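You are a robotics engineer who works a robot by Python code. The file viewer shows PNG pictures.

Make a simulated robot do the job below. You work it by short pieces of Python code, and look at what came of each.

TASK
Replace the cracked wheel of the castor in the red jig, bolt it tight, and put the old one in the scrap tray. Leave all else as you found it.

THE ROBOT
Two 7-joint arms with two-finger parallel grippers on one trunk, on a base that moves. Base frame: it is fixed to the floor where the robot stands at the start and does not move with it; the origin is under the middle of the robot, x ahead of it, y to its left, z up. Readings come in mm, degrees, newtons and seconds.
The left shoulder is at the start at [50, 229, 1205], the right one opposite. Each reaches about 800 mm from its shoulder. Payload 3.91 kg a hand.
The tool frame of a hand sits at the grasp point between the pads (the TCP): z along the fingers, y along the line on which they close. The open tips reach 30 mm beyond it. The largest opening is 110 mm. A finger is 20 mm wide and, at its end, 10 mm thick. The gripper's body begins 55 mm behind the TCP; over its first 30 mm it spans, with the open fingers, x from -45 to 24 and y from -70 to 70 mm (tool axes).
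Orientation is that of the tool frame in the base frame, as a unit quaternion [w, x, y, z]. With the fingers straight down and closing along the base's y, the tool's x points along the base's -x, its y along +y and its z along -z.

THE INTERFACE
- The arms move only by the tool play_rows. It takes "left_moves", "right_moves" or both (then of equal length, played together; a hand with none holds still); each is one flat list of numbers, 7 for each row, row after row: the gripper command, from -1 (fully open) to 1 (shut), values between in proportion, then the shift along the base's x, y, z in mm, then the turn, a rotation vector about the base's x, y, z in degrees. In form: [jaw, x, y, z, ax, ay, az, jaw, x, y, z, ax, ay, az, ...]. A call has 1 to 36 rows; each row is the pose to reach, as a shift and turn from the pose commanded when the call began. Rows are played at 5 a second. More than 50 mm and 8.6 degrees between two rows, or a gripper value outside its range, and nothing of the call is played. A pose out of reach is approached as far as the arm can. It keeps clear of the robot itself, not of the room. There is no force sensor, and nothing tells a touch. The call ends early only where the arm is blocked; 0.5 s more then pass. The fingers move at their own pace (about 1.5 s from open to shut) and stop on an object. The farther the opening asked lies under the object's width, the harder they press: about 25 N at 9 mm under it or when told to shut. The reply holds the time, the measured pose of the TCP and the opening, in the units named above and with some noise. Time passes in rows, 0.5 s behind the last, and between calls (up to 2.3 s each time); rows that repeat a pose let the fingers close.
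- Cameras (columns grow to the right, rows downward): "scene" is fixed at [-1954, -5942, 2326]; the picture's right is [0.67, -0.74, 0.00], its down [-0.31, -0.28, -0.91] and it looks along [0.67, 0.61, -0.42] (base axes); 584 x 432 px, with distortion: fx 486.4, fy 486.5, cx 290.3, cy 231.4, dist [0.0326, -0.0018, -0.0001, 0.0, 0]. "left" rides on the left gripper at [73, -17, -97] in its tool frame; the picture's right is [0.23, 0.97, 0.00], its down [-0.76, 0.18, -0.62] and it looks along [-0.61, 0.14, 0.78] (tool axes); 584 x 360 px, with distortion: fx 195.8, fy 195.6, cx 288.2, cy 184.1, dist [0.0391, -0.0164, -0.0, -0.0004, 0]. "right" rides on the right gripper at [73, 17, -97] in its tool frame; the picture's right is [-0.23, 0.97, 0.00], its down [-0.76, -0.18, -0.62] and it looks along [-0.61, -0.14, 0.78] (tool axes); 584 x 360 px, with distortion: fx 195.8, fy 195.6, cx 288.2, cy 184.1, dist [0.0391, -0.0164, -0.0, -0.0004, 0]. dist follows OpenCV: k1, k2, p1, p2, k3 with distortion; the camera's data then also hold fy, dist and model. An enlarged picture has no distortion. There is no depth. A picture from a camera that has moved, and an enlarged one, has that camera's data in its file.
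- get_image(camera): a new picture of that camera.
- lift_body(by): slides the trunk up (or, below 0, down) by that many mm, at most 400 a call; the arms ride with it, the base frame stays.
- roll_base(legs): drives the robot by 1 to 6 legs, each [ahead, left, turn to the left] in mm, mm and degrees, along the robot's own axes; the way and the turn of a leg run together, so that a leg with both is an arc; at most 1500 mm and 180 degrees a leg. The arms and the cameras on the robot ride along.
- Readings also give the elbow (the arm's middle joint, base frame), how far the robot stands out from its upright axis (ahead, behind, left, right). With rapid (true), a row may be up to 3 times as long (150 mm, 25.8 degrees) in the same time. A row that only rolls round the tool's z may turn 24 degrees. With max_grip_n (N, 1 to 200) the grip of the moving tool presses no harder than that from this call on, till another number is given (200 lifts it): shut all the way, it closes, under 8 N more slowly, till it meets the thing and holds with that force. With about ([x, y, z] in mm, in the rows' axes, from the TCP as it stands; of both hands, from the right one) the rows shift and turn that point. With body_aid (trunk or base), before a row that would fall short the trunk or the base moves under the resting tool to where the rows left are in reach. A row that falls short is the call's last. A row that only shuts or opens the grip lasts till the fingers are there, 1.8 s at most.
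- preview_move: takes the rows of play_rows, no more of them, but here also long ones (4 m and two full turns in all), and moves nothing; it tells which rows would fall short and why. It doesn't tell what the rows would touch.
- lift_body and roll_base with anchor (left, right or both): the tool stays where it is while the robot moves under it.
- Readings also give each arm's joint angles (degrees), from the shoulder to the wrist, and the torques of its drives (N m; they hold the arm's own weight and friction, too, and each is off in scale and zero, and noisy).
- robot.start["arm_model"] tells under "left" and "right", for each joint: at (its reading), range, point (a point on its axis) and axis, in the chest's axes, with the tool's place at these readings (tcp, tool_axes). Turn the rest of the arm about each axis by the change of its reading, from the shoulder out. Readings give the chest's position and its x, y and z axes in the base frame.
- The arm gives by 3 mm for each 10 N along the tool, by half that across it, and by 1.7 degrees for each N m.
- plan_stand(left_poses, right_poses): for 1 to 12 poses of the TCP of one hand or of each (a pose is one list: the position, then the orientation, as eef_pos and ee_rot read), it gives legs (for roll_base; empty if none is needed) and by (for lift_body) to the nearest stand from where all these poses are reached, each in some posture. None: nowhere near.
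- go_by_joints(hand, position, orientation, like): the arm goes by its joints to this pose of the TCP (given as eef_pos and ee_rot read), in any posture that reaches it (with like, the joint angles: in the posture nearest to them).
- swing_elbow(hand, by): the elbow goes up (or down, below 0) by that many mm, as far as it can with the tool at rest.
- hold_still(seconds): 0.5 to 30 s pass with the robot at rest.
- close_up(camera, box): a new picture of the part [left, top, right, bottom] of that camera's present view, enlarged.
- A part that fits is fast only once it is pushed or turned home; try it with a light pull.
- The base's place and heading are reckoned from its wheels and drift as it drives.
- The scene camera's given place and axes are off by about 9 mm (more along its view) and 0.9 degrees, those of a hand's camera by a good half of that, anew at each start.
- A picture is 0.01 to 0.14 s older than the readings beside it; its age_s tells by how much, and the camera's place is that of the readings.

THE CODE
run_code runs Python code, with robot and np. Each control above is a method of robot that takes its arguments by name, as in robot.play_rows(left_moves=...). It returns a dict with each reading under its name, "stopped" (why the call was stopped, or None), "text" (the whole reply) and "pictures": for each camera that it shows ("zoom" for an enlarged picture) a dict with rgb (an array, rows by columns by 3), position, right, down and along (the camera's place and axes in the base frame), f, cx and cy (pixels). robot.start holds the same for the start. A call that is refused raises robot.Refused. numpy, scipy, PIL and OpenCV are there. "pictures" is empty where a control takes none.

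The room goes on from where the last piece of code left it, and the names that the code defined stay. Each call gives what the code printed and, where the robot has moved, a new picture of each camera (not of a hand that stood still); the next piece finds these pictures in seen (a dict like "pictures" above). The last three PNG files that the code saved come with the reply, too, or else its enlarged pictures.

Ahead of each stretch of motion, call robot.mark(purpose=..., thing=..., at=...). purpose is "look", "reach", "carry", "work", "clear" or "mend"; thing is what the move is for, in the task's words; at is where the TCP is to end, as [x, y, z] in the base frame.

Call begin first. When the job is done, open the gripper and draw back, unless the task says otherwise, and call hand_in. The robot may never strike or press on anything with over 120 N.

Request:
begin()

```text
The code runs in /workdir/runs/start0.
time: 0.0
left_eef_pos: [477.8, 51.7, 1129.5]
left_ee_rot: [0.0, -0.001, 1.0, 0.0]
left_width: 109.8
left_joint angles: [105.2, 19.7, -90.1, 84.7, -76.2, 96.2, -114.1]
left_joint torques: [15.54, -0.12, 5.48, -1.52, -0.06, 0.05, 0.03]
left_elbow: [337.0, 312.1, 1282.8]
right_eef_pos: [285.6, -303.1, 1145.1]
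right_ee_rot: [0.001, 0.0, 1.0, 0.001]
right_width: 110.1
right_joint angles: [-8.1, 107.3, 31.4, 133.3, -61.9, 94.0, -129.6]
right_joint torques: [4.76, 7.7, 4.4, -2.81, 0.09, 0.08, 0.04]
right_elbow: [80.0, -521.4, 1302.8]
trunk travel left (down, up): [-425.0, 78.0]
robot x, y, heading: [-1.7, 2.3, 0.2]
stands out: [523.0, 295.0, 373.0, 592.0]
chest position: [0.3, 0.1, 1204.1]
chest axes: [[1.0, 0.0, 0.0], [0.0, 1.0, 0.0], [0.0, 0.0, 1.0]]
at 0 s; pictures: scene, right, left
```

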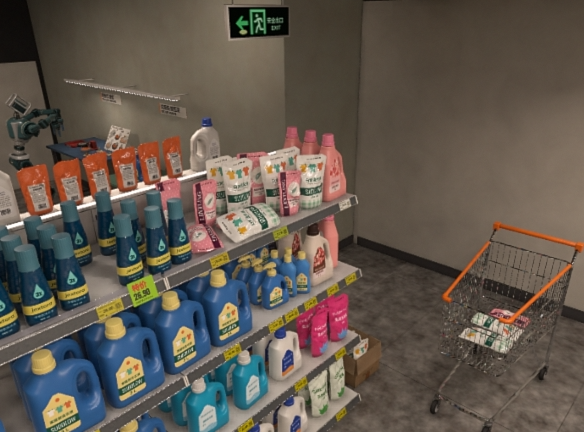

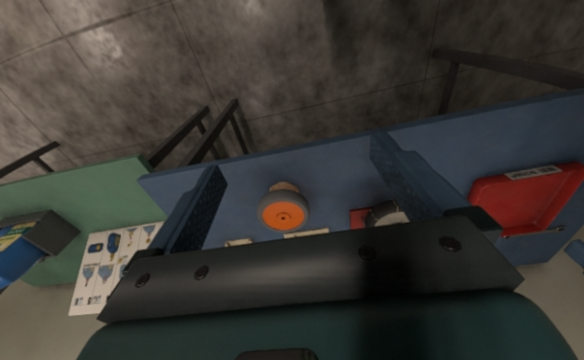

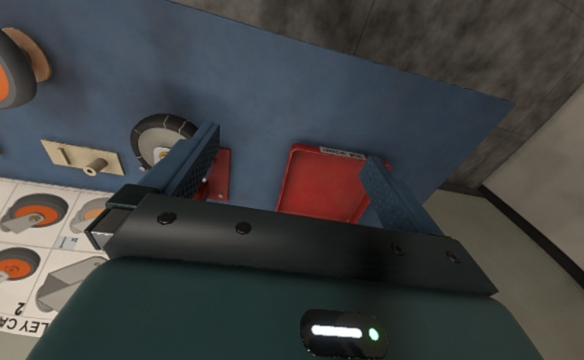

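```python
import numpy as np, cv2
from PIL import Image
print(robot.start.keys())
for k,v in robot.start['pictures'].items():
    print(k,{a:(b if a!='rgb' else b.shape) for a,b in v.items()})
print(robot.start['arm_model'])
r=robot.close_up(camera='scene',box=[0,80,180,210])
Image.fromarray(r['pictures']['zoom']['rgb']).save('a.png')
print(r['pictures']['zoom']['rgb'].shape)
r=robot.close_up(camera='left',box=[0,80,260,300])
Image.fromarray(r['pictures']['zoom']['rgb']).save('b.png')
r=robot.close_up(camera='right',box=[200,140,460,300])
Image.fromarray(r['pictures']['zoom']['rgb']).save('c.png')
```

```text
dict_keys(['stopped', 'text', 'time', 'left_eef_pos', 'left_ee_rot', 'left_width', 'left_joint angles', 'left_joint torques', 'left_elbow', 'right_eef_pos', 'right_ee_rot', 'right_width', 'right_joint angles', 'right_joint torques', 'right_elbow', 'trunk travel left (down, up)', 'robot x, y, heading', 'stands out', 'chest position', 'chest axes', 'pictures', 'arm_model'])
scene {'position': array([-1954., -5942.,  2326.]), 'right': array([ 0.6741, -0.7386,  0.    ]), 'down': array([-0.3092, -0.2822, -0.9082]), 'along': array([ 0.6708,  0.6122, -0.4186]), 'f': 486.4, 'cx': 290.3, 'cy': 231.4, 'fy': 486.5, 'dist': array([ 0.0326, -0.0018, -0.0001,  0.    ,  0.    ]), 'model': 'radial', 'age_s': 0.024, 'rgb': (432, 584, 3)}
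right {'position': array([ 212.7, -286.2, 1240.7]), 'right': array([2.280e-01, 9.736e-01, 4.000e-04]), 'down': array([ 0.7609, -0.1785,  0.6238]), 'along': array([ 0.6075, -0.1419, -0.7816]), 'f': 195.8, 'cx': 288.2, 'cy': 184.1, 'fy': 195.6, 'dist': array([ 0.0391, -0.0164, -0.    , -0.0004,  0.    ]), 'model': 'radial', 'age_s': 0.039, 'rgb': (360, 584, 3)}
left {'position': array([ 404.8,   33.9, 1228.1]), 'right': array([-0.2291,  0.9734, -0.0014]), 'down': array([0.7605, 0.1799, 0.6239]), 'along': array([ 0.6076,  0.1419, -0.7815]), 'f': 195.8, 'cx': 288.2, 'cy': 184.1, 'fy': 195.6, 'dist': array([ 0.0391, -0.0164, -0.    , -0.0004,  0.    ]), 'model': 'radial', 'age_s': 0.052, 'rgb': (360, 584, 3)}
{'left': {'at': [105.16, 19.67, -90.13, 84.73, -76.19, 96.19, -114.12], 'range': [[-66.0, 170.0], [-23.0, 147.0], [-147.0, 147.0], [2.0, 144.0], [-164.0, 164.0], [-115.0, 115.0], [-172.0, 172.0]], 'point': [[50.0, 164.6, 0.0], [50.0, 229.0, 0.0], [134.5, 260.3, 22.9], [338.3, 314.5, 78.0], [394.9, 235.9, 93.2], [478.0, 50.9, 115.2], [478.0, 50.9, 60.2]], 'axis': [[0.0, -1.0, 0.0], [-0.2615, 0.0, 0.9652], [-0.9089, -0.3365, -0.2462], [0.2607, 0.0022, -0.9654], [-0.4076, 0.9068, -0.108], [0.9121, 0.41, 0.0], [-0.0001, 0.0002, 1.0]], 'slides': [False, False, False, False, False, False, False], 'tcp': [478.1, 50.9, -74.8], 'tool_axes': [[-1.0, -0.0014, -0.0001], [-0.0014, 1.0, -0.0002], [0.0001, -0.0002, -1.0]]}, 'right': {'at': [-8.05, 107.31, 31.43, 133.3, -61.88, 93.97, -129.59], 'range': [[-66.0, 170.0], [-23.0, 147.0], [-147.0, 147.0], [2.0, 144.0], [-164.0, 164.0], [-115.0, 115.0], [-172.0, 172.0]], 'point': [[50.0, -164.6, 0.0], [50.0, -229.0, 0.0], [53.9, -317.8, 27.4], [81.2, -521.9, 98.8], [155.5, -459.9, 114.9], [285.5, -303.3, 129.1], [285.5, -303.3, 74.1]], 'axis':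 [[0.0, -1.0, 0.0], [-0.9901, 0.0, 0.1401], [0.0417, -0.9547, 0.2945], [-0.4022, 0.2538, 0.8797], [0.637, 0.7677, 0.0697], [-0.7695, 0.6386, -0.0003], [0.0005, 0.0002, -1.0]], 'slides': [False, False, False, False, False, False, False], 'tcp': [285.6, -303.3, -60.9], 'tool_axes': [[-1.0, 0.0018, -0.0005], [0.0018, 1.0, 0.0002], [0.0005, 0.0002, -1.0]]}}
(436, 584, 3)
at 0 s; pictures: a.png, b.png, c.png
```

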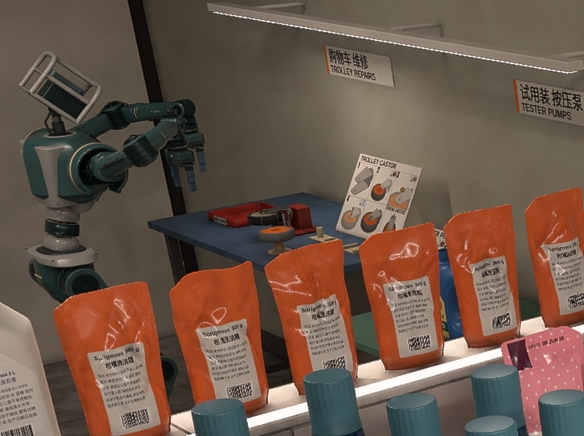

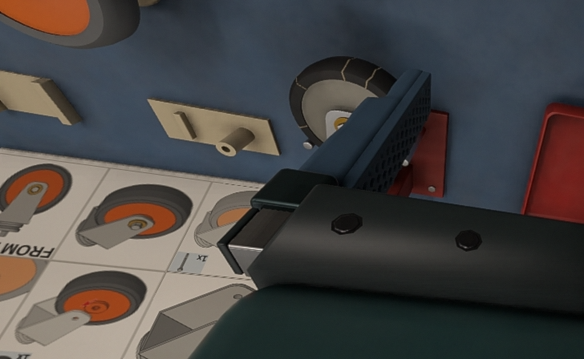

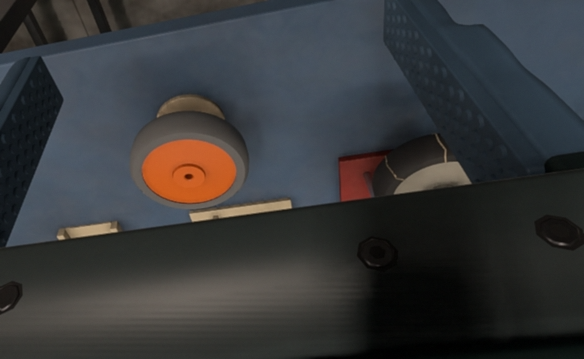

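```python
def zoom(cam,box,name=None,rot=False):
    r=robot.close_up(camera=cam,box=box)
    p=r['pictures']['zoom']
    if name:
        im=Image.fromarray(p['rgb'])
        if rot: im=im.rotate(180)
        im.save(name)
    return p
z1=zoom('scene',[95,120,140,158],'a.png')
z2=zoom('scene',[56,130,116,175],'b.png')
z3=zoom('left',[0,170,140,345],'c.png',True)
print({k:v for k,v in z2.items() if k!='rgb'})
```

```text
{'position': array([-1954., -5942.,  2326.]), 'right': array([ 0.6741, -0.7386,  0.    ]), 'down': array([-0.3092, -0.2822, -0.9082]), 'along': array([ 0.6708,  0.6122, -0.4186]), 'f': 4724.6, 'cx': 2263.1, 'cy': 979.3, 'age_s': 0.024}
at 0 s; pictures: a.png, b.png, c.png
```

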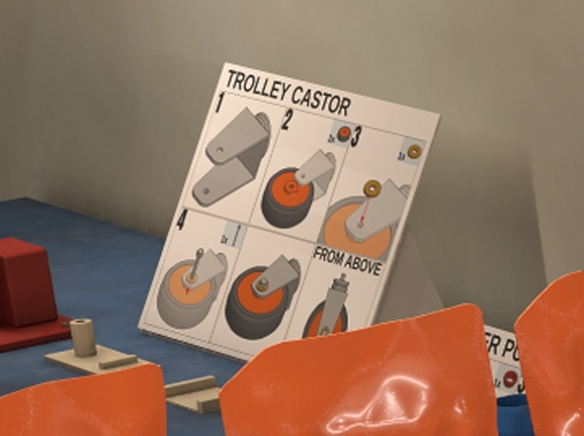

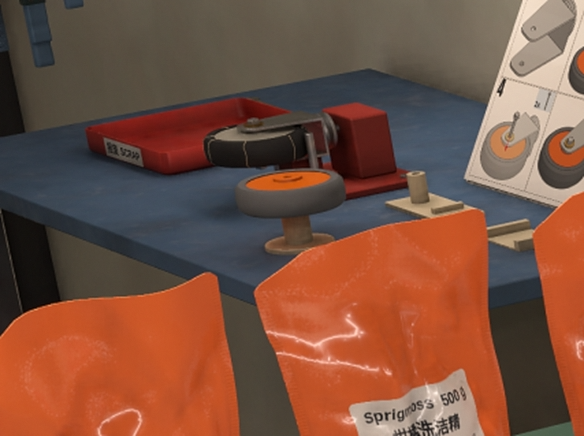

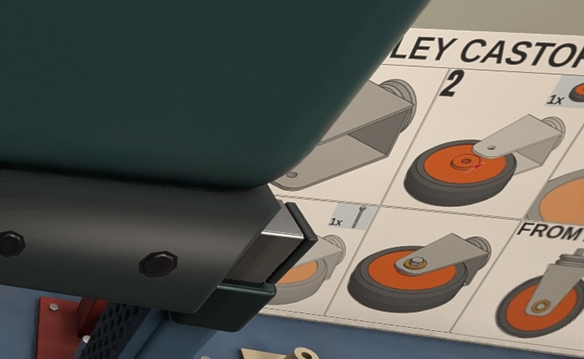

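```python
z1=zoom('scene',[74,134,102,155],'a.png')
z2=zoom('left',[110,100,240,205],'b.png')
z3=zoom('left',[20,120,140,205],'c.png')
```

```text
at 0 s; pictures: a.png, b.png, c.png
```

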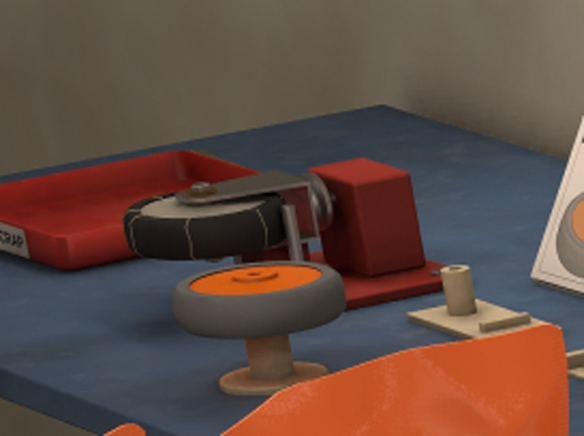

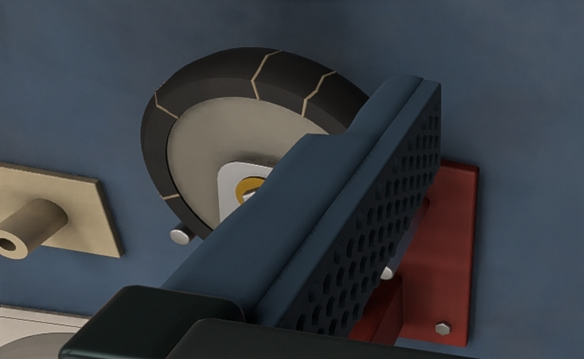

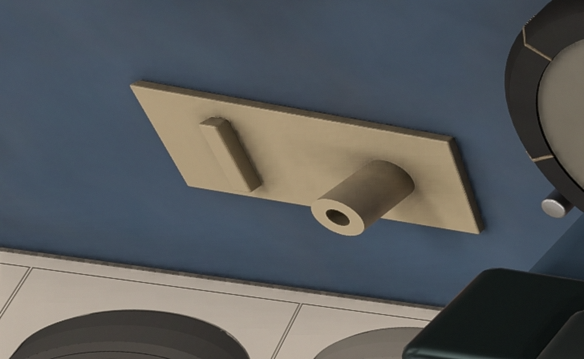

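```python
z1=zoom('scene',[103,126,132,152],'a.png')
z2=zoom('right',[330,180,430,245],'b.png')
z3=zoom('right',[210,160,340,250],'c.png')
```

```text
at 0 s; pictures: a.png, b.png, c.png
```

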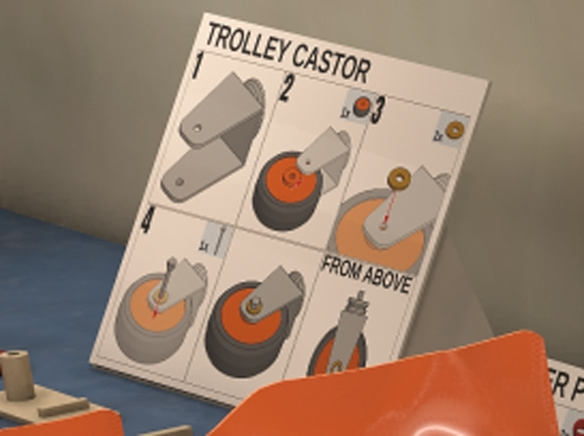

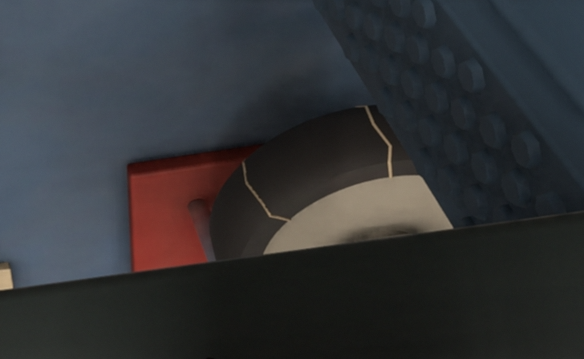

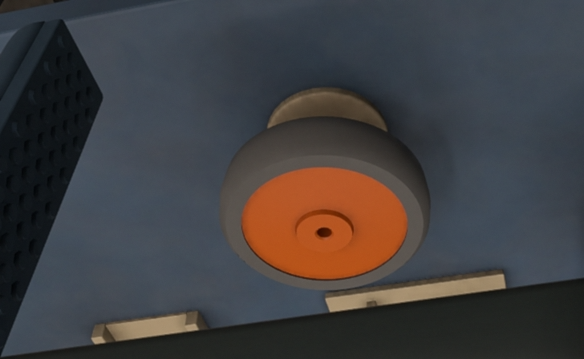

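```python
def ray(p,u,v):
    if 'dist' in p and p.get('dist') is not None:
        K=np.array([[p['f'],0,p['cx']],[0,p.get('fy',p['f']),p['cy']],[0,0,1]])
        x,y=cv2.undistortPoints(np.array([[[u,v]]],float),K,np.array(p['dist'],float))[0,0]
    else:
        x=(u-p['cx'])/p['f']; y=(v-p['cy'])/p.get('fy',p['f'])
    d=np.array(p['along'])+x*np.array(p['right'])+y*np.array(p['down'])
    return np.array(p['position'],float),d/np.linalg.norm(d)
def tri(*rays):
    A=np.zeros((3,3));b=np.zeros(3)
    for o,d in rays:
        M=np.eye(3)-np.outer(d,d);A+=M;b+=M@o
    X=np.linalg.solve(A,b)
    return X.round(1),[round(float(np.linalg.norm((np.eye(3)-np.outer(d,d))@(X-o))),1) for o,d in rays]
def onz(p,u,v,z):
    o,d=ray(p,u,v); return (o+d*(z-o[2])/d[2]).round(1)
def proj(p,X):
    X=np.array(X,float)-np.array(p['position'])
    c=np.array([X@p['right'],X@p['down'],X@p['along']])
    x,y=c[0]/c[2],c[1]/c[2]
    if 'dist' in p and p.get('dist') is not None:
        k=p['dist'];r2=x*x+y*y;s=1+k[0]*r2+k[1]*r2*r2
        x,y=x*s+2*k[2]*x*y+k[3]*(r2+2*x*x),y*s+k[2]*(r2+2*y*y)+2*k[3]*x*y
    return np.array([p['cx']+p['f']*x,p['cy']+p.get('fy',p['f'])*y])
zr=zoom('right',[210,160,340,250]); zl=zoom('left',[20,120,140,205]); zs=zoom('scene',[74,134,102,155])
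zl2=zoom('left',[110,100,240,205]); zr2=zoom('right',[330,180,430,245])
print('holder corner near-left',tri(ray(zr,504,274),ray(zl,450,142)))
print('holder corner near-right',tri(ray(zr,325,296),ray(zl,131,84)))
L=robot.start['pictures']['left'];R=robot.start['pictures']['right'];S=robot.start['pictures']['scene']
print('tray corner', tri(ray(L,292,144),ray(R,474,180)))
print('tube top',tri(ray(zl,338,216),ray(zs,456,269)))
print('new wheel hub',tri(ray(zr,324,232),ray(zs,256,273)))
print('bolt',tri(ray(zl2,252,196),ray(zs,202,188)))
```

```text
holder corner near-left (array([ 700.6, -274.8,  857.5]), [4.4, 4.4])
holder corner near-right (array([ 699.5, -414.8,  856.7]), [2.5, 2.5])
tray corner (array([590.6,  81.4, 861.3]), [5.5, 5.5])
tube top (array([ 768.8, -371.7,  801.2]), [32.1, 32.1])
new wheel hub (array([ 599.6, -393.2,  838.1]), [34.9, 34.9])
bolt (array([ 663.9, -172.5,  842.9]), [23.9, 23.9])
at 0 s; pictures: 016_zoom.png, 017_zoom.png, 018_zoom.png
```

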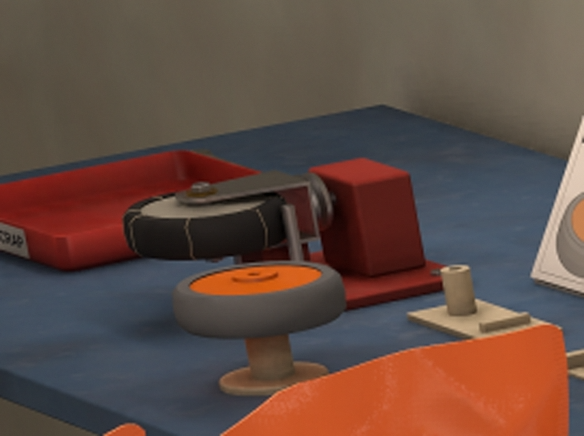

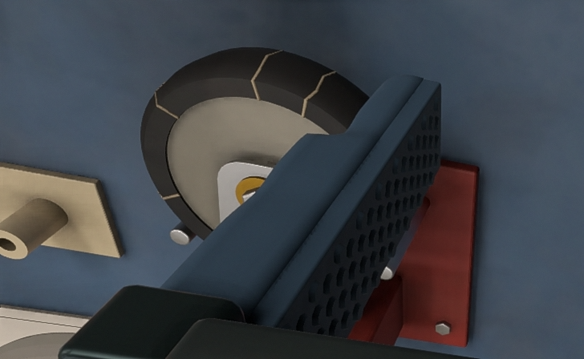

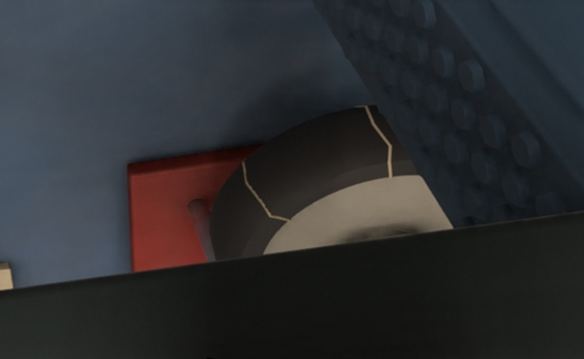

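```python
for u,v in [(140,177),(350,139),(583,90)]: print('R edge',onz(R,u,v,850))
for u,v in [(165,0),(350,57),(514,101)]: print('L edge',onz(L,u,v,850))
print('tray',[onz(L,u,v,875) for u,v in [(292,144),(368,153),(278,210),(358,222)]])
print('pedestal',[onz(zr,u,v,855) for u,v in [(268,125),(388,128),(325,88)]])
for z in [900,910,920,930]:
    print(z,'new wheel',[onz(zr,u,v,z) for u,v in [(324,232),(241,222),(409,222)]], 'bolt',onz(zl2,252,196,z))
print('tube base',[onz(zl,u,v,857) for u,v in [(385,182),(131,84),(450,142),(482,233),(189,186)]])
print('jig',onz(zr2,129,165,860),onz(zl2,478,165,860),onz(zl2,468,345,860))
big=cv2.resize(L['rgb'],None,fx=2,fy=2,interpolation=cv2.INTER_CUBIC);Image.fromarray(big).save('a.png')
z=zoom('left',[0,20,110,190],'b.png')
z=zoom('scene',[98,148,122,166],'c.png')
```

```text
R edge [ 412.3 -703.9  850. ]
R edge [ 425.9 -199.7  850. ]
R edge [423.6 226.9 850. ]
L edge [ 418.5 -139.6  850. ]
L edge [420.7 139.4 850. ]
L edge [416.6 457.  850. ]
tray [array([578.6,  82. , 875. ]), array([563. , 237.5, 875. ]), array([768.6,  92. , 875. ]), array([763.8, 312.2, 875. ])]
pedestal [array([ 524.3, -409.5,  855. ]), array([ 544.6, -334.3,  855. ]), array([ 503.2, -366.2,  855. ])]
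900 new wheel [array([ 583.5, -386.1,  900. ]), array([ 562.2, -435.3,  900. ]), array([ 586.7, -331. ,  900. ])] bolt [ 650.5 -152.8  900. ]
910 new wheel [array([ 572.6, -383.1,  910. ]), array([ 552. , -430.9,  910. ]), array([ 575.7, -329.7,  910. ])] bolt [ 643.  -147.1  910. ]
920 new wheel [array([ 561.8, -380.2,  920. ]), array([ 541.7, -426.6,  920. ]), array([ 564.8, -328.4,  920. ])] bolt [ 635.5 -141.4  920. ]
930 new wheel [array([ 550.9, -377.3,  930. ]), array([ 531.5, -422.2,  930. ]), array([ 553.8, -327. ,  930. ])] bolt [ 628.  -135.7  930. ]
tube base [array([ 729.7, -311. ,  857. ]), array([ 696.3, -411.2,  857. ]), array([ 695.8, -271. ,  857. ]), array([ 754. , -270.5,  857. ]), array([ 756.1, -411.9,  857. ])]
jig [ 636.2 -210.2  860. ] [625.5 -37.9 860. ] [780.4 -37.3 860. ]
at 0 s; pictures: a.png, b.png, c.png
```

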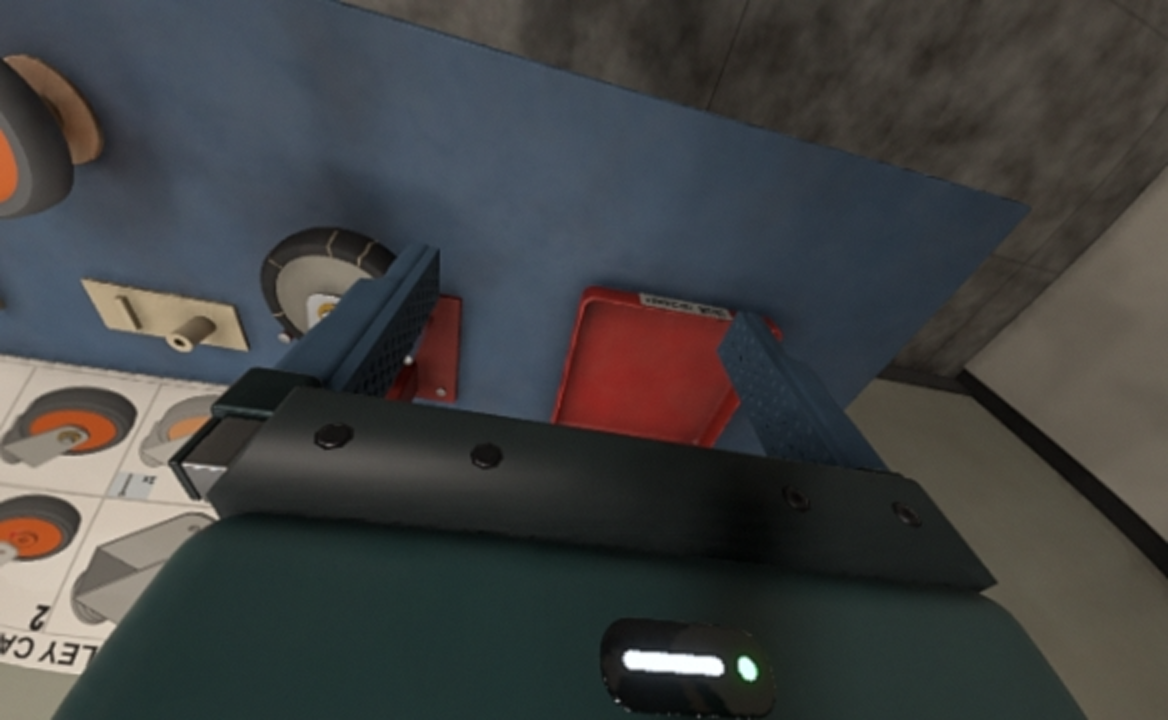

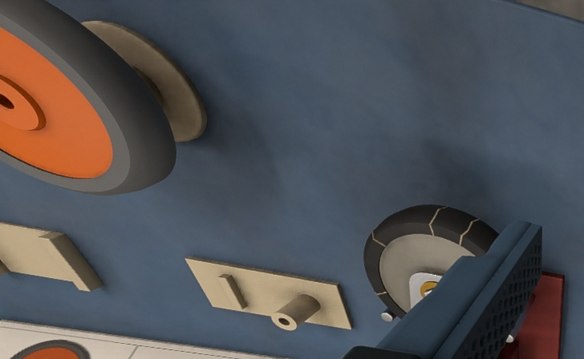

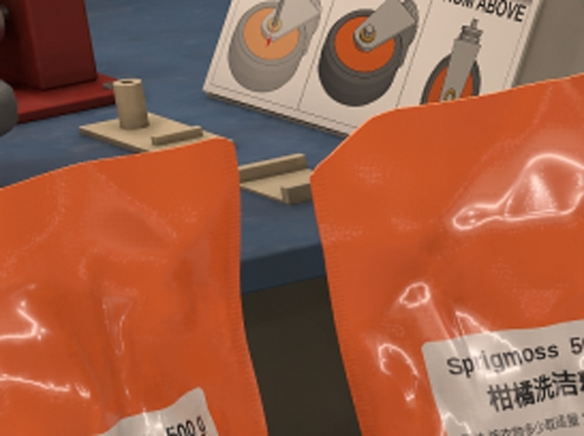

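```python
z=zoom('left',[0,20,110,190])
print('new hub',tri(ray(z,5,100),ray(zr,324,232)))
za=zoom('right',[0,140,200,330],'a.png',True)
zb=zoom('right',[440,130,584,280],'b.png',True)
zc=zoom('right',[215,225,275,260],'c.png')
print([onz(zc,u,v,857) for u,v in [(100,160),(380,120)]])
```

```text
new hub (array([ 538.8, -373.4,  937. ]), [3.2, 3.2])
[array([ 691.8, -606.8,  857. ]), array([ 692.5, -509.2,  857. ])]
at 0 s; pictures: a.png, b.png, c.png
```

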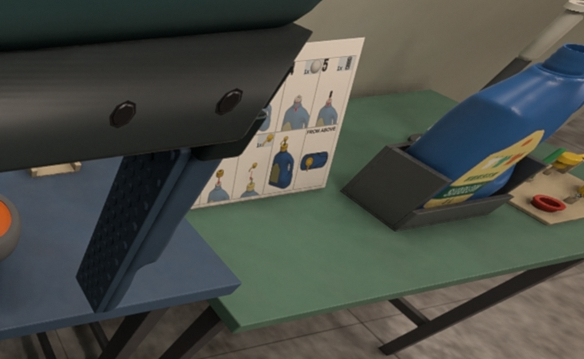

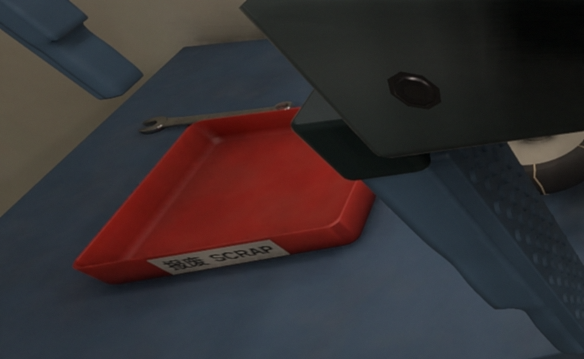

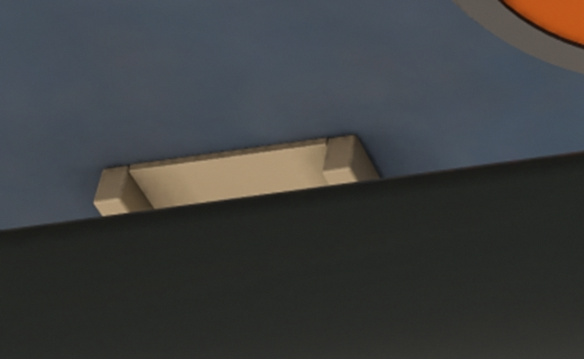

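```python
za=zoom('right',[495,215,570,255],'a.png')
zb=zoom('scene',[60,134,92,156],'b.png')
zc=zoom('left',[260,130,400,235],'c.png')
```

```text
at 0 s; pictures: a.png, b.png, c.png
```

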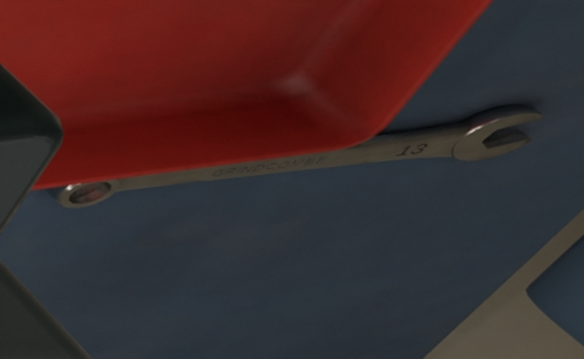

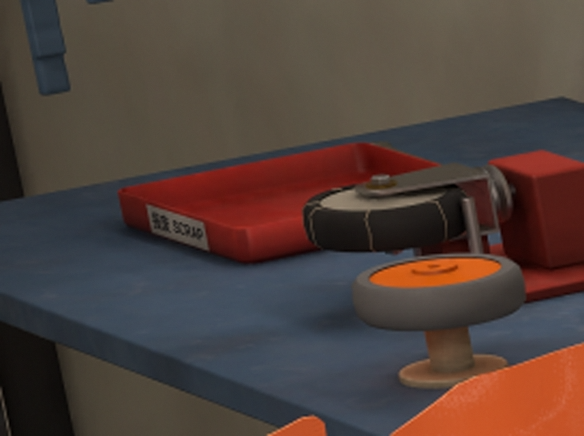

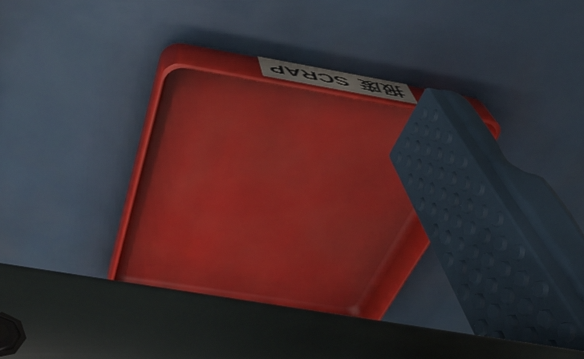

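```python
from scipy.spatial.transform import Rotation as Rot
def q2R(q): return Rot.from_quat([q[1],q[2],q[3],q[0]]).as_matrix()
def R2q(R):
    q=Rot.from_matrix(R).as_quat(); return [float(q[3]),float(q[0]),float(q[1]),float(q[2])]
def Rz(a): return Rot.from_euler('z',a,degrees=True).as_matrix()
def Ry(a): return Rot.from_euler('y',a,degrees=True).as_matrix()
def Rx(a): return Rot.from_euler('x',a,degrees=True).as_matrix()
RD=np.diag([-1.,1,-1])
st=robot.start
def draw(p,pts,name,scale=2,labels=None):
    im=cv2.resize(p['rgb'],None,fx=scale,fy=scale,interpolation=cv2.INTER_CUBIC).copy()
    for i,X in enumerate(pts):
        u,v=(proj(p,X)+0.5)*scale-0.5
        if abs(u)<5000 and abs(v)<5000: cv2.circle(im,(int(round(u)),int(round(v))),3,(255,255,0),1)
    Image.fromarray(im).save(name)
def tool2base(r,h,P): return np.array(r[h+'_eef_pos'])+np.array(P,float)@q2R(r[h+'_ee_rot']).T
tips=[[x,y,30] for x in(-10,10) for y in(-65,-55,55,65)]
z=zoom('right',[150,150,250,260]);draw(z,tool2base(st,'right',tips),'a.png')
z=zoom('right',[350,115,470,225]);draw(z,tool2base(st,'right',tips),'b.png')
print(z['rgb'].shape,{k:v for k,v in z.items() if k!='rgb'})
def Rh(head,yup=1,pitch=0):
    z=np.array([1.,0,0]);y=np.array([0,0,yup*1.]);x=np.cross(y,z)
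    return Rz(head)@Ry(pitch)@np.c_[x,y,z]
P=lambda p,R:[float(a) for a in p]+R2q(R)
print(robot.plan_stand(left_poses=[P([575,-105,917],Rh(-30,1)),P([620,180,905],Rh(0,1,20))],
 right_poses=[P([622,-131,975],RD),P([622,-131,1060],RD),P([730,-311,930],RD),P([730,-311,1020],RD),P([490,-380,917],Rh(10,-1)),P([575,-155,917],Rh(25,-1))]))
```

```text
(359, 584, 3) {'position': array([ 212.7, -286.2, 1240.7]), 'right': array([2.280e-01, 9.736e-01, 4.000e-04]), 'down': array([ 0.7609, -0.1785,  0.6238]), 'along': array([ 0.6075, -0.1419, -0.7816]), 'f': 643.3, 'cx': -101.7, 'cy': 225.6, 'age_s': 0.039}
{'stopped': None, 'text': 'legs: [[225.0, 0.0, 0.0]]\nby: 0.0', 'legs': [[225.0, 0.0, 0.0]], 'by': 0.0, 'pictures': {}}
at 0 s; pictures: scene, a.png, b.png
```

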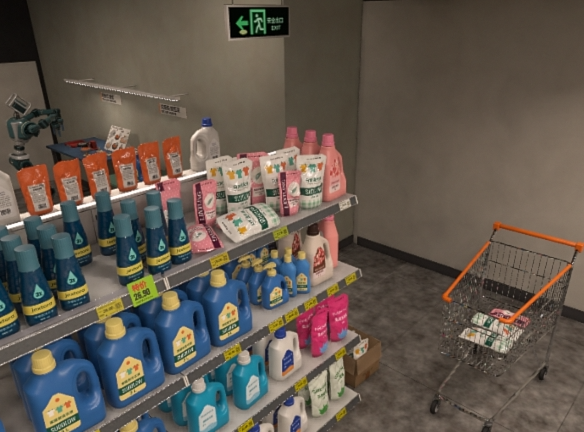

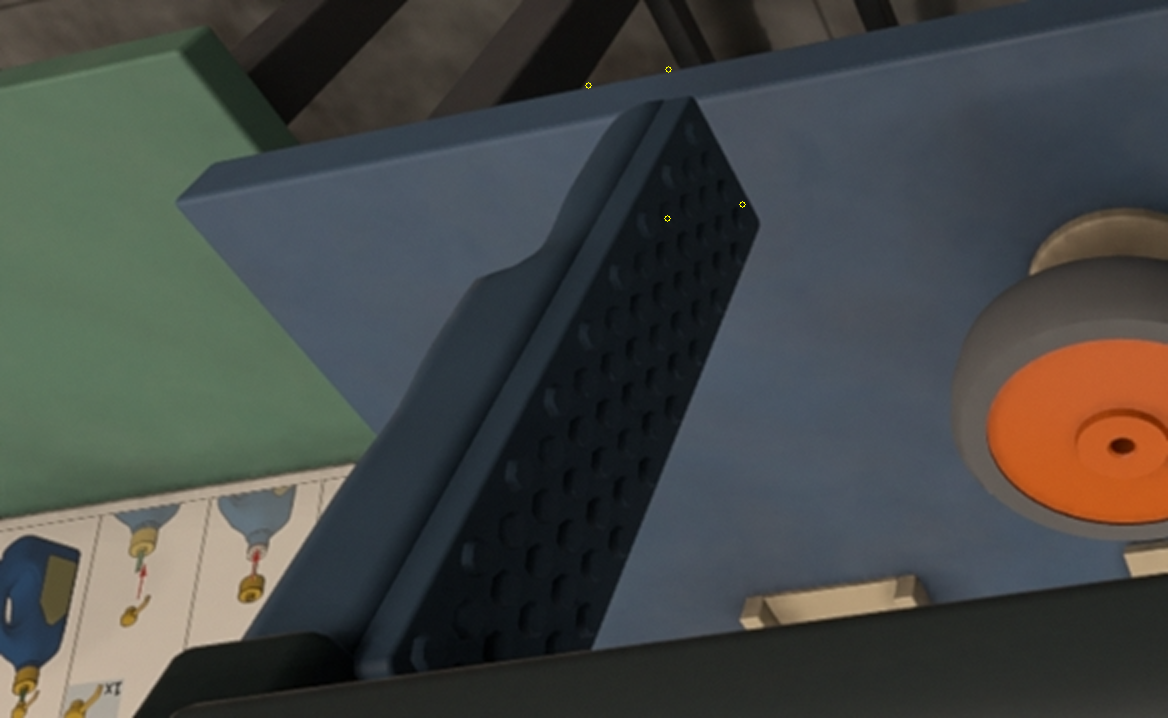

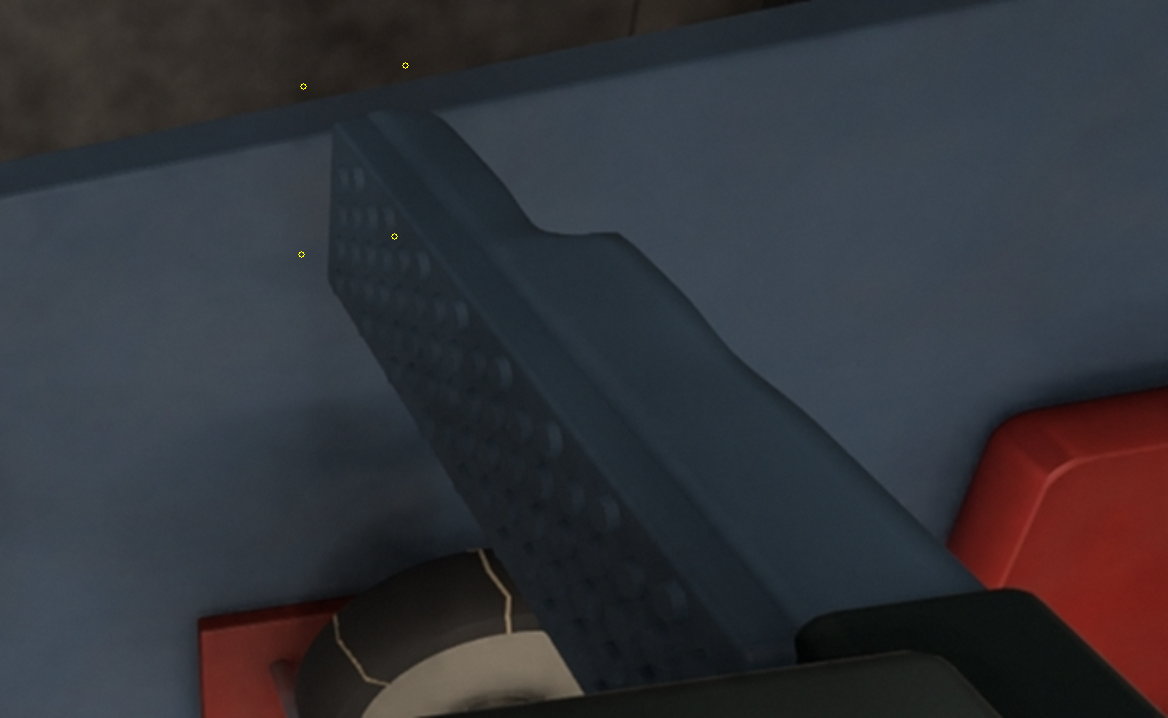

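```python
from scipy.optimize import least_squares
AM=st['arm_model']
def fk(h,q,full=False):
    m=AM[h];Rm=np.eye(3);t=np.zeros(3);pts=[]
    for i in range(7):
        a=np.array(m['axis'][i]);a=a/np.linalg.norm(a);p=np.array(m['point'][i])
        pts.append(Rm@p+t)
        Ri=Rot.from_rotvec(a*np.radians(q[i]-m['at'][i])).as_matrix()
        t=t+Rm@(p-Ri@p);Rm=Rm@Ri
    T=Rm@np.array(m['tcp'])+t;RR=Rm@np.array(m['tool_axes']).T
    return (T,RR,pts) if full else (T,RR)
def ik(h,p,Rt,q0,chest,w=0.02):
    rg=np.array(AM[h]['range'])
    def f(q):
        T,RR=fk(h,q)
        return np.r_[T+chest-p,Rot.from_matrix(RR@Rt.T).as_rotvec()*300,w*(q-q0)]
    s=least_squares(f,np.clip(q0,rg[:,0]+3,rg[:,1]-3),bounds=(rg[:,0]+2,rg[:,1]-2))
    T,RR,pts=fk(h,s.x,True)
    return s.x.round(0),round(float(np.linalg.norm(s.fun[:6])),1),(pts[3]+chest).round(0)
for ch in ([150,-80,1204],[190,-80,1204]):
  ch=np.array(ch,float);print('chest',ch)
  q=np.array(AM['right']['at'])
  for nm,p,Rt in [('bolt',[622,-131,975],RD),('lift',[622,-131,1060],RD),('stand',[730,-311,930],RD),('standup',[730,-311,1020],RD)]:
    q,e,el=ik('right',np.array(p),Rt,q,ch);print(nm,q,e,el)
  for yup in (1,-1):
    for nm,p,Rt in [('new',[490,-385,917],Rh(15,yup)),('jig',[575,-150,917],Rh(20,yup))]:
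      qq,e,el=ik('right',np.array(p),Rt,np.array([0,40,0,100,0,0,0.]),ch);print(nm,yup,qq,e,el)
  for yup in (1,-1):
    for nm,p,Rt in [('Ljig',[575,-115,917],Rh(-20,yup)),('Lout',[490,-115,917],Rh(-20,yup)),('tray',[610,180,905],Rh(0,yup,20))]:
      qq,e,el=ik('left',np.array(p),Rt,np.array([0,40,0,100,0,0,0.]),ch);print(nm,yup,qq,e,el)
```

```text
chest [ 150.  -80. 1204.]
bolt [ -64.  145.   56.  111.  -76.   58. -113.] 97.5 [ 442. -473. 1310.]
lift [ -64.  145.   68.  107.  -72.   71. -114.] 76.8 [ 441. -472. 1313.]
stand [ -64.  145.   38.   87.  -63.   51. -146.] 70.3 [ 442. -477. 1304.]
standup [ -64.  145.   50.   80.  -64.   67. -147.] 38.3 [ 442. -474. 1308.]
new 1 [-48.  44.   2. 122.  50.  22.  74.] 0.0 [  48. -525. 1040.]
jig 1 [-21.  -2. -17. 115.  40.  -8.  42.] 0.0 [ 106. -291.  909.]
new -1 [-45.  23.  13. 122. -28.  17. -38.] 0.0 [  14. -433.  988.]
jig -1 [-17.  10. -26. 115. -50. -10. -39.] 0.0 [ 130. -354.  905.]
Ljig 1 [-16.  -9. -31. 106. -67.  -9. -40.] 0.0 [131.  90. 907.]
Lout 1 [-15.  10. -53. 114. -86. -33. -12.] 0.0 [130. 190. 904.]
tray 1 [ -9.  41. -22. 122. -21. -43. -30.] 0.0 [182. 347. 966.]
Ljig -1 [-21. -18. -24. 106.  32.  -4.  34.] 0.0 [111.  45. 925.]
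Lout -1 [-35. -11. -32. 114.  33.   4.  31.] 0.0 [ 41.  78. 947.]
tray -1 [-12. -14.  15. 122.  20. -42.  58.] 0.0 [157.  77. 905.]
chest [ 190.  -80. 1204.]
bolt [ -64.  145.   57.  116.  -78.   58. -108.] 83.8 [ 482. -473. 1310.]
lift [ -64.  145.   70.  112.  -72.   72. -109.] 62.4 [ 481. -471. 1314.]
stand [ -64.  145.   37.   91.  -65.   52. -142.] 44.5 [ 481. -477. 1304.]
standup [ -64.  145.   50.   84.  -65.   69. -143.] 10.3 [ 482. -474. 1308.]
new 1 [-58.  44.   5. 124.  46.  28.  75.] 0.0 [  63. -525. 1068.]
jig 1 [-28.   0. -19. 120.  40.  -4.  41.] 0.0 [ 110. -305.  922.]
new -1 [-52.  18.  17. 124. -27.  23. -40.] 0.0 [  21. -412. 1009.]
jig -1 [-26.   7. -24. 120. -51.  -5. -44.] 0.0 [ 122. -338.  918.]
Ljig 1 [-12.   6. -47. 110. -80. -27. -16.] 0.0 [189. 167. 898.]
Lout 1 [-18.  14. -58. 116. -92. -38.  -8.] 0.0 [155. 207. 911.]
tray 1 [-19.  41. -18. 128. -26. -42. -29.] 0.0 [182. 347. 972.]
Ljig -1 [-21.  -4. -36. 110.  96.  13. -22.] 0.1 [145. 115. 910.]
Lout -1 [-40.  -7. -36. 116.  33.  10.  30.] 0.0 [ 54. 100. 960.]
tray -1 [-20. -14.  14. 128.  23. -40.  58.] 0.0 [154.  80. 914.]
at 0 s; pictures: none, as the robot has not moved
```

```python
ch=np.array([180,-70,1204.])
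for q0 in ([80,25,80,90,-90,95,150],[80,25,80,90,90,-95,0]):
  q=np.array(q0,float)
  for nm,p,Rt in [('bolt',[622,-131,975],RD),('lift',[622,-131,1060],RD),('stand',[730,-311,930],RD),('standup',[730,-311,1020],RD)]:
    best=None
    for yaw in (0,90,180,270):
        a=ik('right',np.array(p),Rz(yaw)@Rt,np.array(q0,float),ch)
        print(nm,yaw,*a)
    
d=np.array([622-180,-131+70,1040])-np.array(st['right_eef_pos'])
print(robot.preview_move(right_moves=[0,*d,0,0,0])['text'])
```

```text
bolt 0 [  25.   -4.   -3.   99. -162.  113.  170.] 194.4 [ 377. -277.  931.]
bolt 90 [  59.   18.  -58.   99. -119.  113.  156.] 0.0 [ 491. -379. 1057.]
bolt 180 [  59.   18.  -58.   99. -119.  113.   66.] 0.0 [ 491. -379. 1057.]
bolt 270 [  17.  -21.   62.  119. -162.  113.  170.] 445.2 [ 327. -204.  924.]
lift 0 [  33.   -4.   -4.   96. -162.  113.  170.] 229.4 [ 416. -274.  956.]
lift 90 [  75.   20.  -63.   98. -102.  113.  162.] 0.0 [ 519. -390. 1136.]
lift 180 [  75.   20.  -63.   98. -102.  113.   72.] 0.0 [ 519. -390. 1136.]
lift 270 [  18.  -21.   58.  129. -162.  113.  170.] 470.3 [ 329. -204.  925.]
stand 0 [  46.   11.   -4.   67. -162.  113.  170.] 80.0 [ 464. -358. 1008.]
stand 90 [  48.   20.  -26.   75. -145.  113.  110.] 0.0 [ 460. -397. 1019.]
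stand 180 [ 50. -21.  33.  75. 139. 110. -26.] 0.0 [ 466. -198. 1029.]
stand 270 [  31.  -21.   70.   87. -162.   72.  170.] 363.1 [ 389. -205.  954.]
standup 0 [  66.   10.   -9.   46. -162.  113.  170.] 100.7 [ 517. -352. 1098.]
standup 90 [  65.   31.  -46.   78. -120.  113.  122.] 0.0 [ 484. -446. 1102.]
standup 180 [ 65. -21.  41.  69. 129. 113. -29.] 30.8 [ 502. -200. 1091.]
standup 270 [  31.  -21.   68.  107. -162.   93.  170.] 397.8 [ 389. -205.  954.]
bolt 0 [  59.   18.  -58.   99.   61. -113.   66.] 0.0 [ 491. -379. 1057.]
bolt 90 [  59.   18.  -58.   99.   61. -113.  -24.] 0.0 [ 491. -379. 1057.]
bolt 180 [  59.   18.  -58.   99.   61. -113. -114.] 0.0 [ 491. -379. 1057.]
bolt 270 [  24.  -21.  -12.   97.  -17. -113.  101.] 90.0 [ 364. -184.  948.]
lift 0 [  75.   20.  -63.   98.   78. -113.   72.] 0.0 [ 519. -390. 1136.]
lift 90 [  75.   20.  -63.   98.   78. -113.  -18.] 0.0 [ 519. -390. 1136.]
lift 180 [  75.   20.  -63.   98.   78. -113. -108.] 0.0 [ 519. -390. 1136.]
lift 270 [  75.   20.  -63.   98.   78. -113.  162.] 0.0 [ 519. -390. 1136.]
stand 0 [  47.   20.  -25.   75.   34. -113.   19.] 0.0 [ 460. -395. 1018.]
stand 90 [  49.   22.  -30.   75.   40. -111.  -68.] 0.0 [ 461. -407. 1027.]
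stand 180 [  53.   27.  -40.   75.   49. -107. -153.] 0.0 [ 464. -429. 1046.]
stand 270 [  48.  -17.   27.   75.  -34. -113.   68.] 0.0 [ 464. -215. 1018.]
standup 0 [  65.   31.  -46.   78.   60. -113.   32.] 0.0 [ 484. -446. 1102.]
standup 90 [  65.   31.  -46.   78.   60. -113.  -58.] 0.0 [ 484. -446. 1102.]
standup 180 [  65.   31.  -46.   78.   60. -113. -148.] 0.0 [ 484. -446. 1102.]
standup 270 [  65.  -21.   41.   69.  -51. -113.   61.] 30.9 [ 502. -200. 1091.]
right hand would fall short: row 1 (row 1: joint 1, 2 at its end (1 is at the shoulder); short by 60.0 mm and 0.0 degrees; another posture of the arm reaches the last pose; with body_aid the robot looks for a place from which the rows are in reach)
at 0 s; pictures: scene
```

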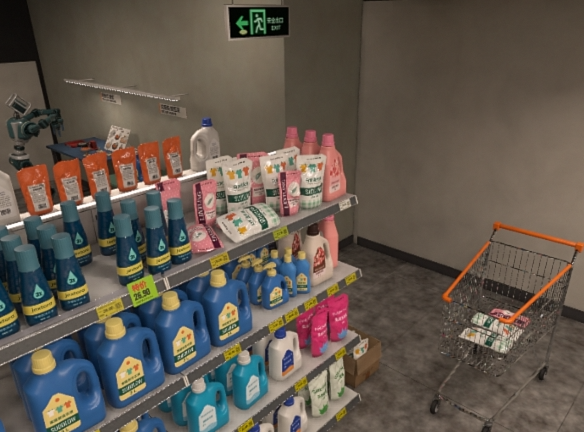

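```python
old=dict(zr=zr,zl=zl,zl2=zl2,zr2=zr2,zs=zs)
def show(r,hs=('left','right')):
    print('t',r['time'],'stopped',r['stopped'])
    for h in hs:
        print(h,r[h+'_eef_pos'],r[h+'_ee_rot'],'w',r[h+'_width'],'q',r[h+'_joint angles'],'tq',r[h+'_joint torques'],'el',r[h+'_elbow'])
robot.mark(purpose='reach',thing='bolt of the castor in the red jig',at=[436,-303,1145])
r=robot.roll_base(legs=[[150,0,0]])
print(r['text'])
```

```text
time: 1.7
left_eef_pos: [630.5, 51.9, 1130.5]
left_ee_rot: [0.0, -0.002, 1.0, 0.0]
left_width: 109.8
left_joint angles: [105.2, 19.7, -90.1, 84.7, -76.2, 96.2, -114.1]
left_joint torques: [15.64, 0.41, 5.4, -1.81, -0.06, 0.06, -0.01]
left_elbow: [492.5, 315.1, 1283.6]
right_eef_pos: [437.8, -303.2, 1144.1]
right_ee_rot: [0.001, 0.0, 1.0, 0.001]
right_width: 110.1
right_joint angles: [-8.1, 107.3, 31.4, 133.3, -61.9, 94.0, -129.6]
right_joint torques: [5.13, 7.42, 4.52, -2.6, 0.11, 0.04, -0.03]
right_elbow: [234.0, -524.3, 1304.4]
trunk travel left (down, up): [-425.0, 78.0]
robot x, y, heading: [155.1, -4.0, 0.1]
stands out: [524.0, 295.0, 373.0, 592.0]
chest position: [152.9, -0.7, 1205.3]
chest axes: [[1.0, 0.0021, -0.0005], [-0.0021, 1.0, 0.0], [0.0005, 0.0, 1.0]]
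at 2 s; pictures: scene, right, left
```

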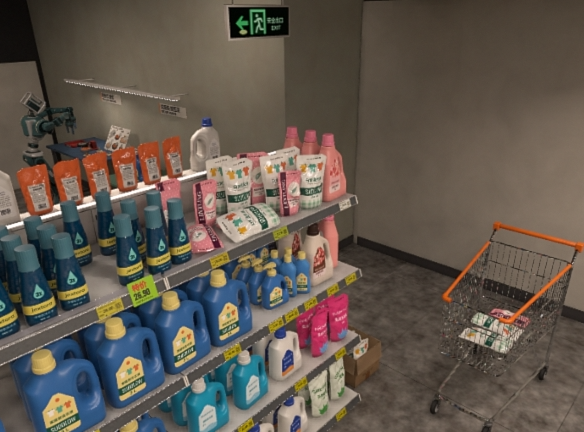

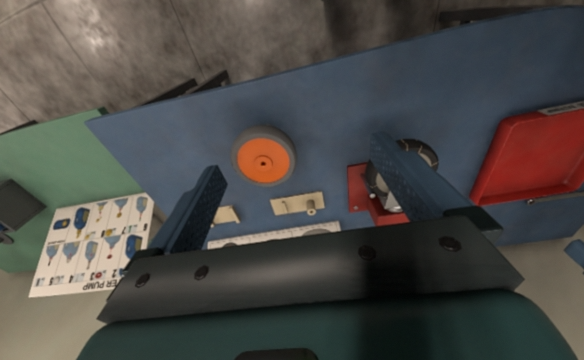

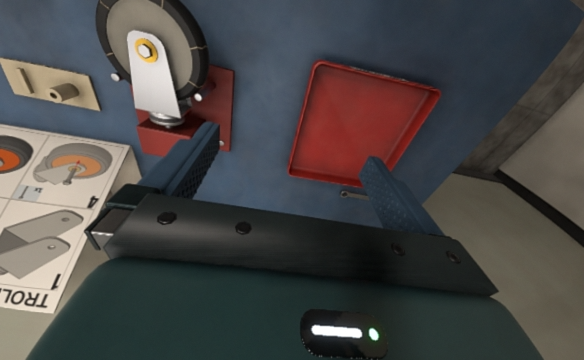

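```python
import pickle
PICS={}
def cur():
    r=robot.get_image(camera='scene'); return r
def zz(cam,box,key,name=None,scale=2):
    r=robot.close_up(camera=cam,box=[int(round(b)) for b in box]);p=r['pictures']['zoom'];p['cam']=cam;PICS[key]=p
    if name: Image.fromarray(cv2.resize(p['rgb'],None,fx=scale,fy=scale,interpolation=cv2.INTER_CUBIC)).save(name)
    return p
r1=r
print(robot.get_image(camera='left').keys())
zz('left',[85,0,245,160],'L1jig','a.png')
zz('left',[110,20,185,80],'L1bolt','b.png')
zz('right',[335,125,455,235],'R1jig','c.png')
```

```text
dict_keys(['stopped', 'text', 'taken', 'pictures'])
at 2 s; pictures: a.png, b.png, c.png
```

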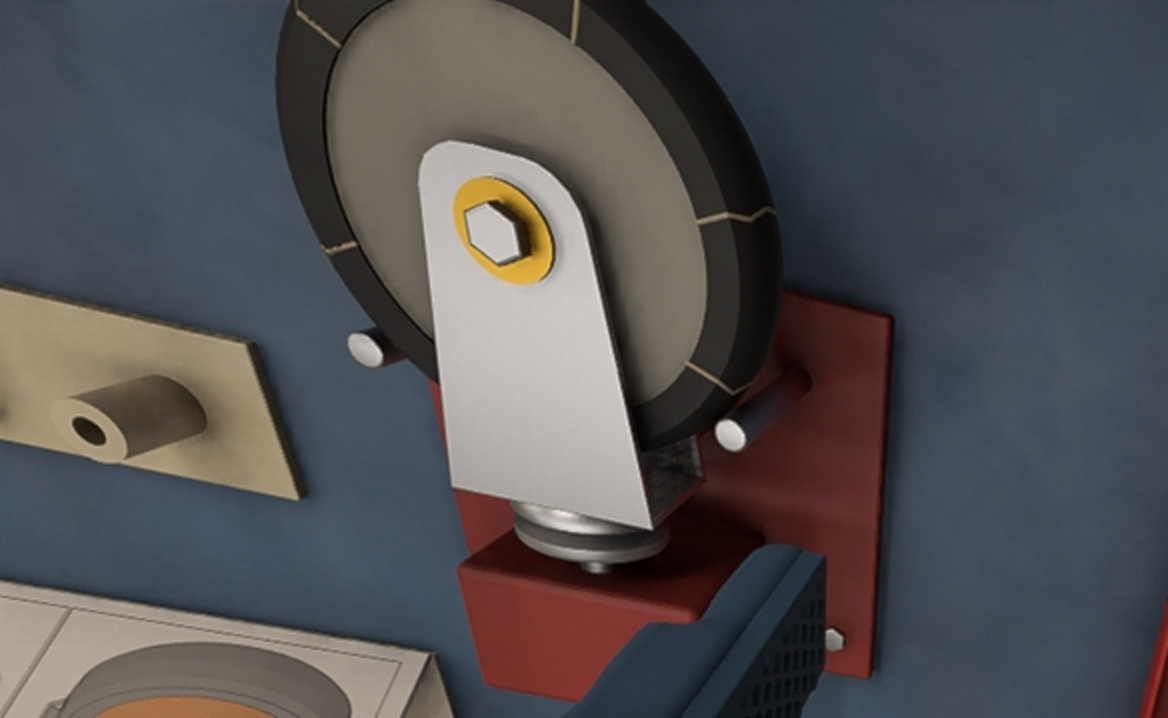

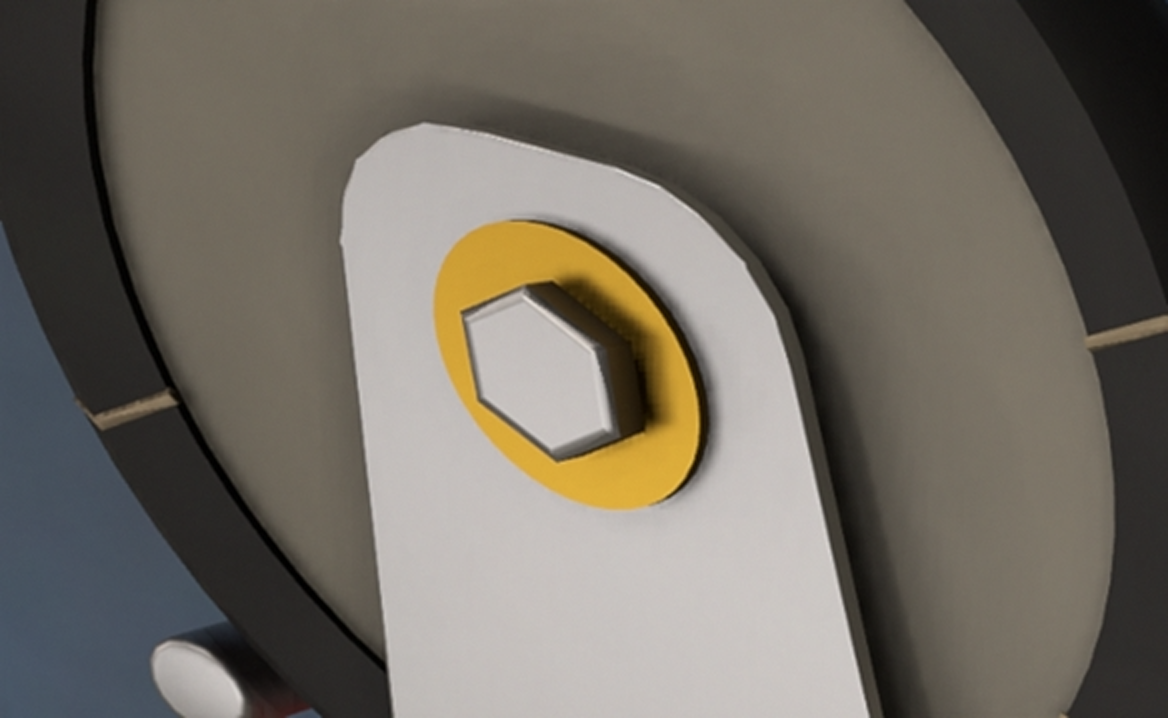

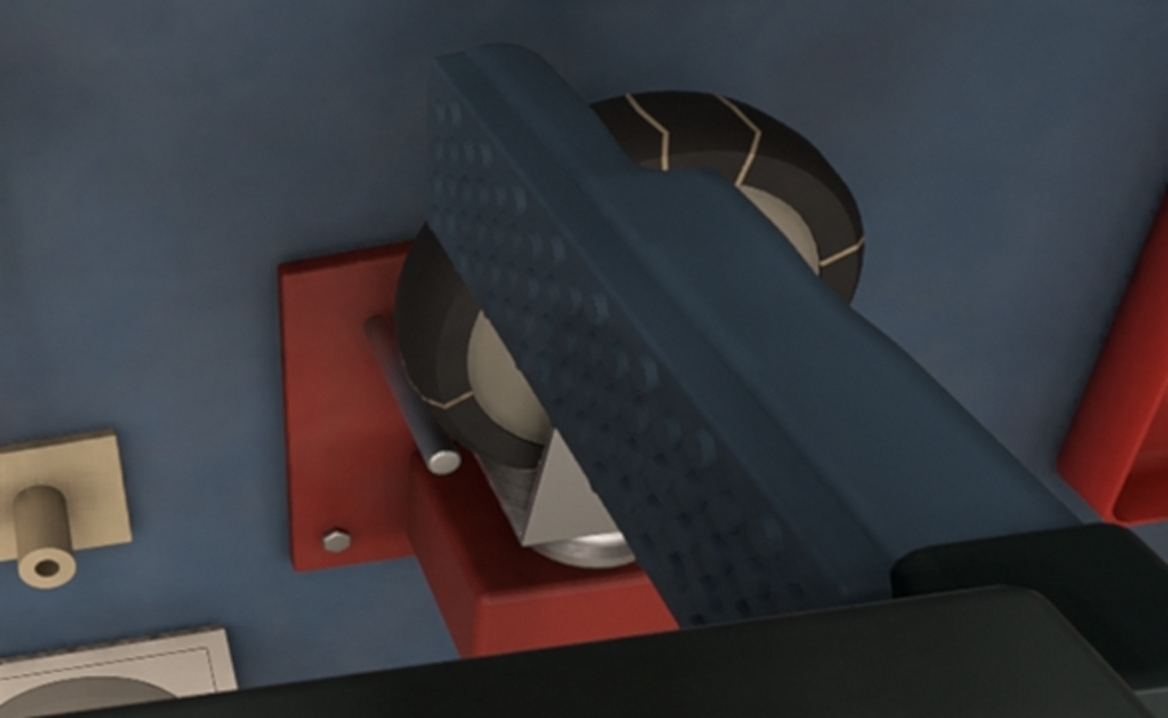

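```python
zz('right',[222,118,338,222],'R1new','a.png')
zz('left',[0,45,115,125],'L1stand','b.png')
zz('left',[0,125,130,220],'L1card')
Image.fromarray(cv2.resize(PICS['L1card']['rgb'],None,fx=2,fy=2)).rotate(180).save('c.png')
```

```text
at 2 s; pictures: a.png, b.png, c.png
```

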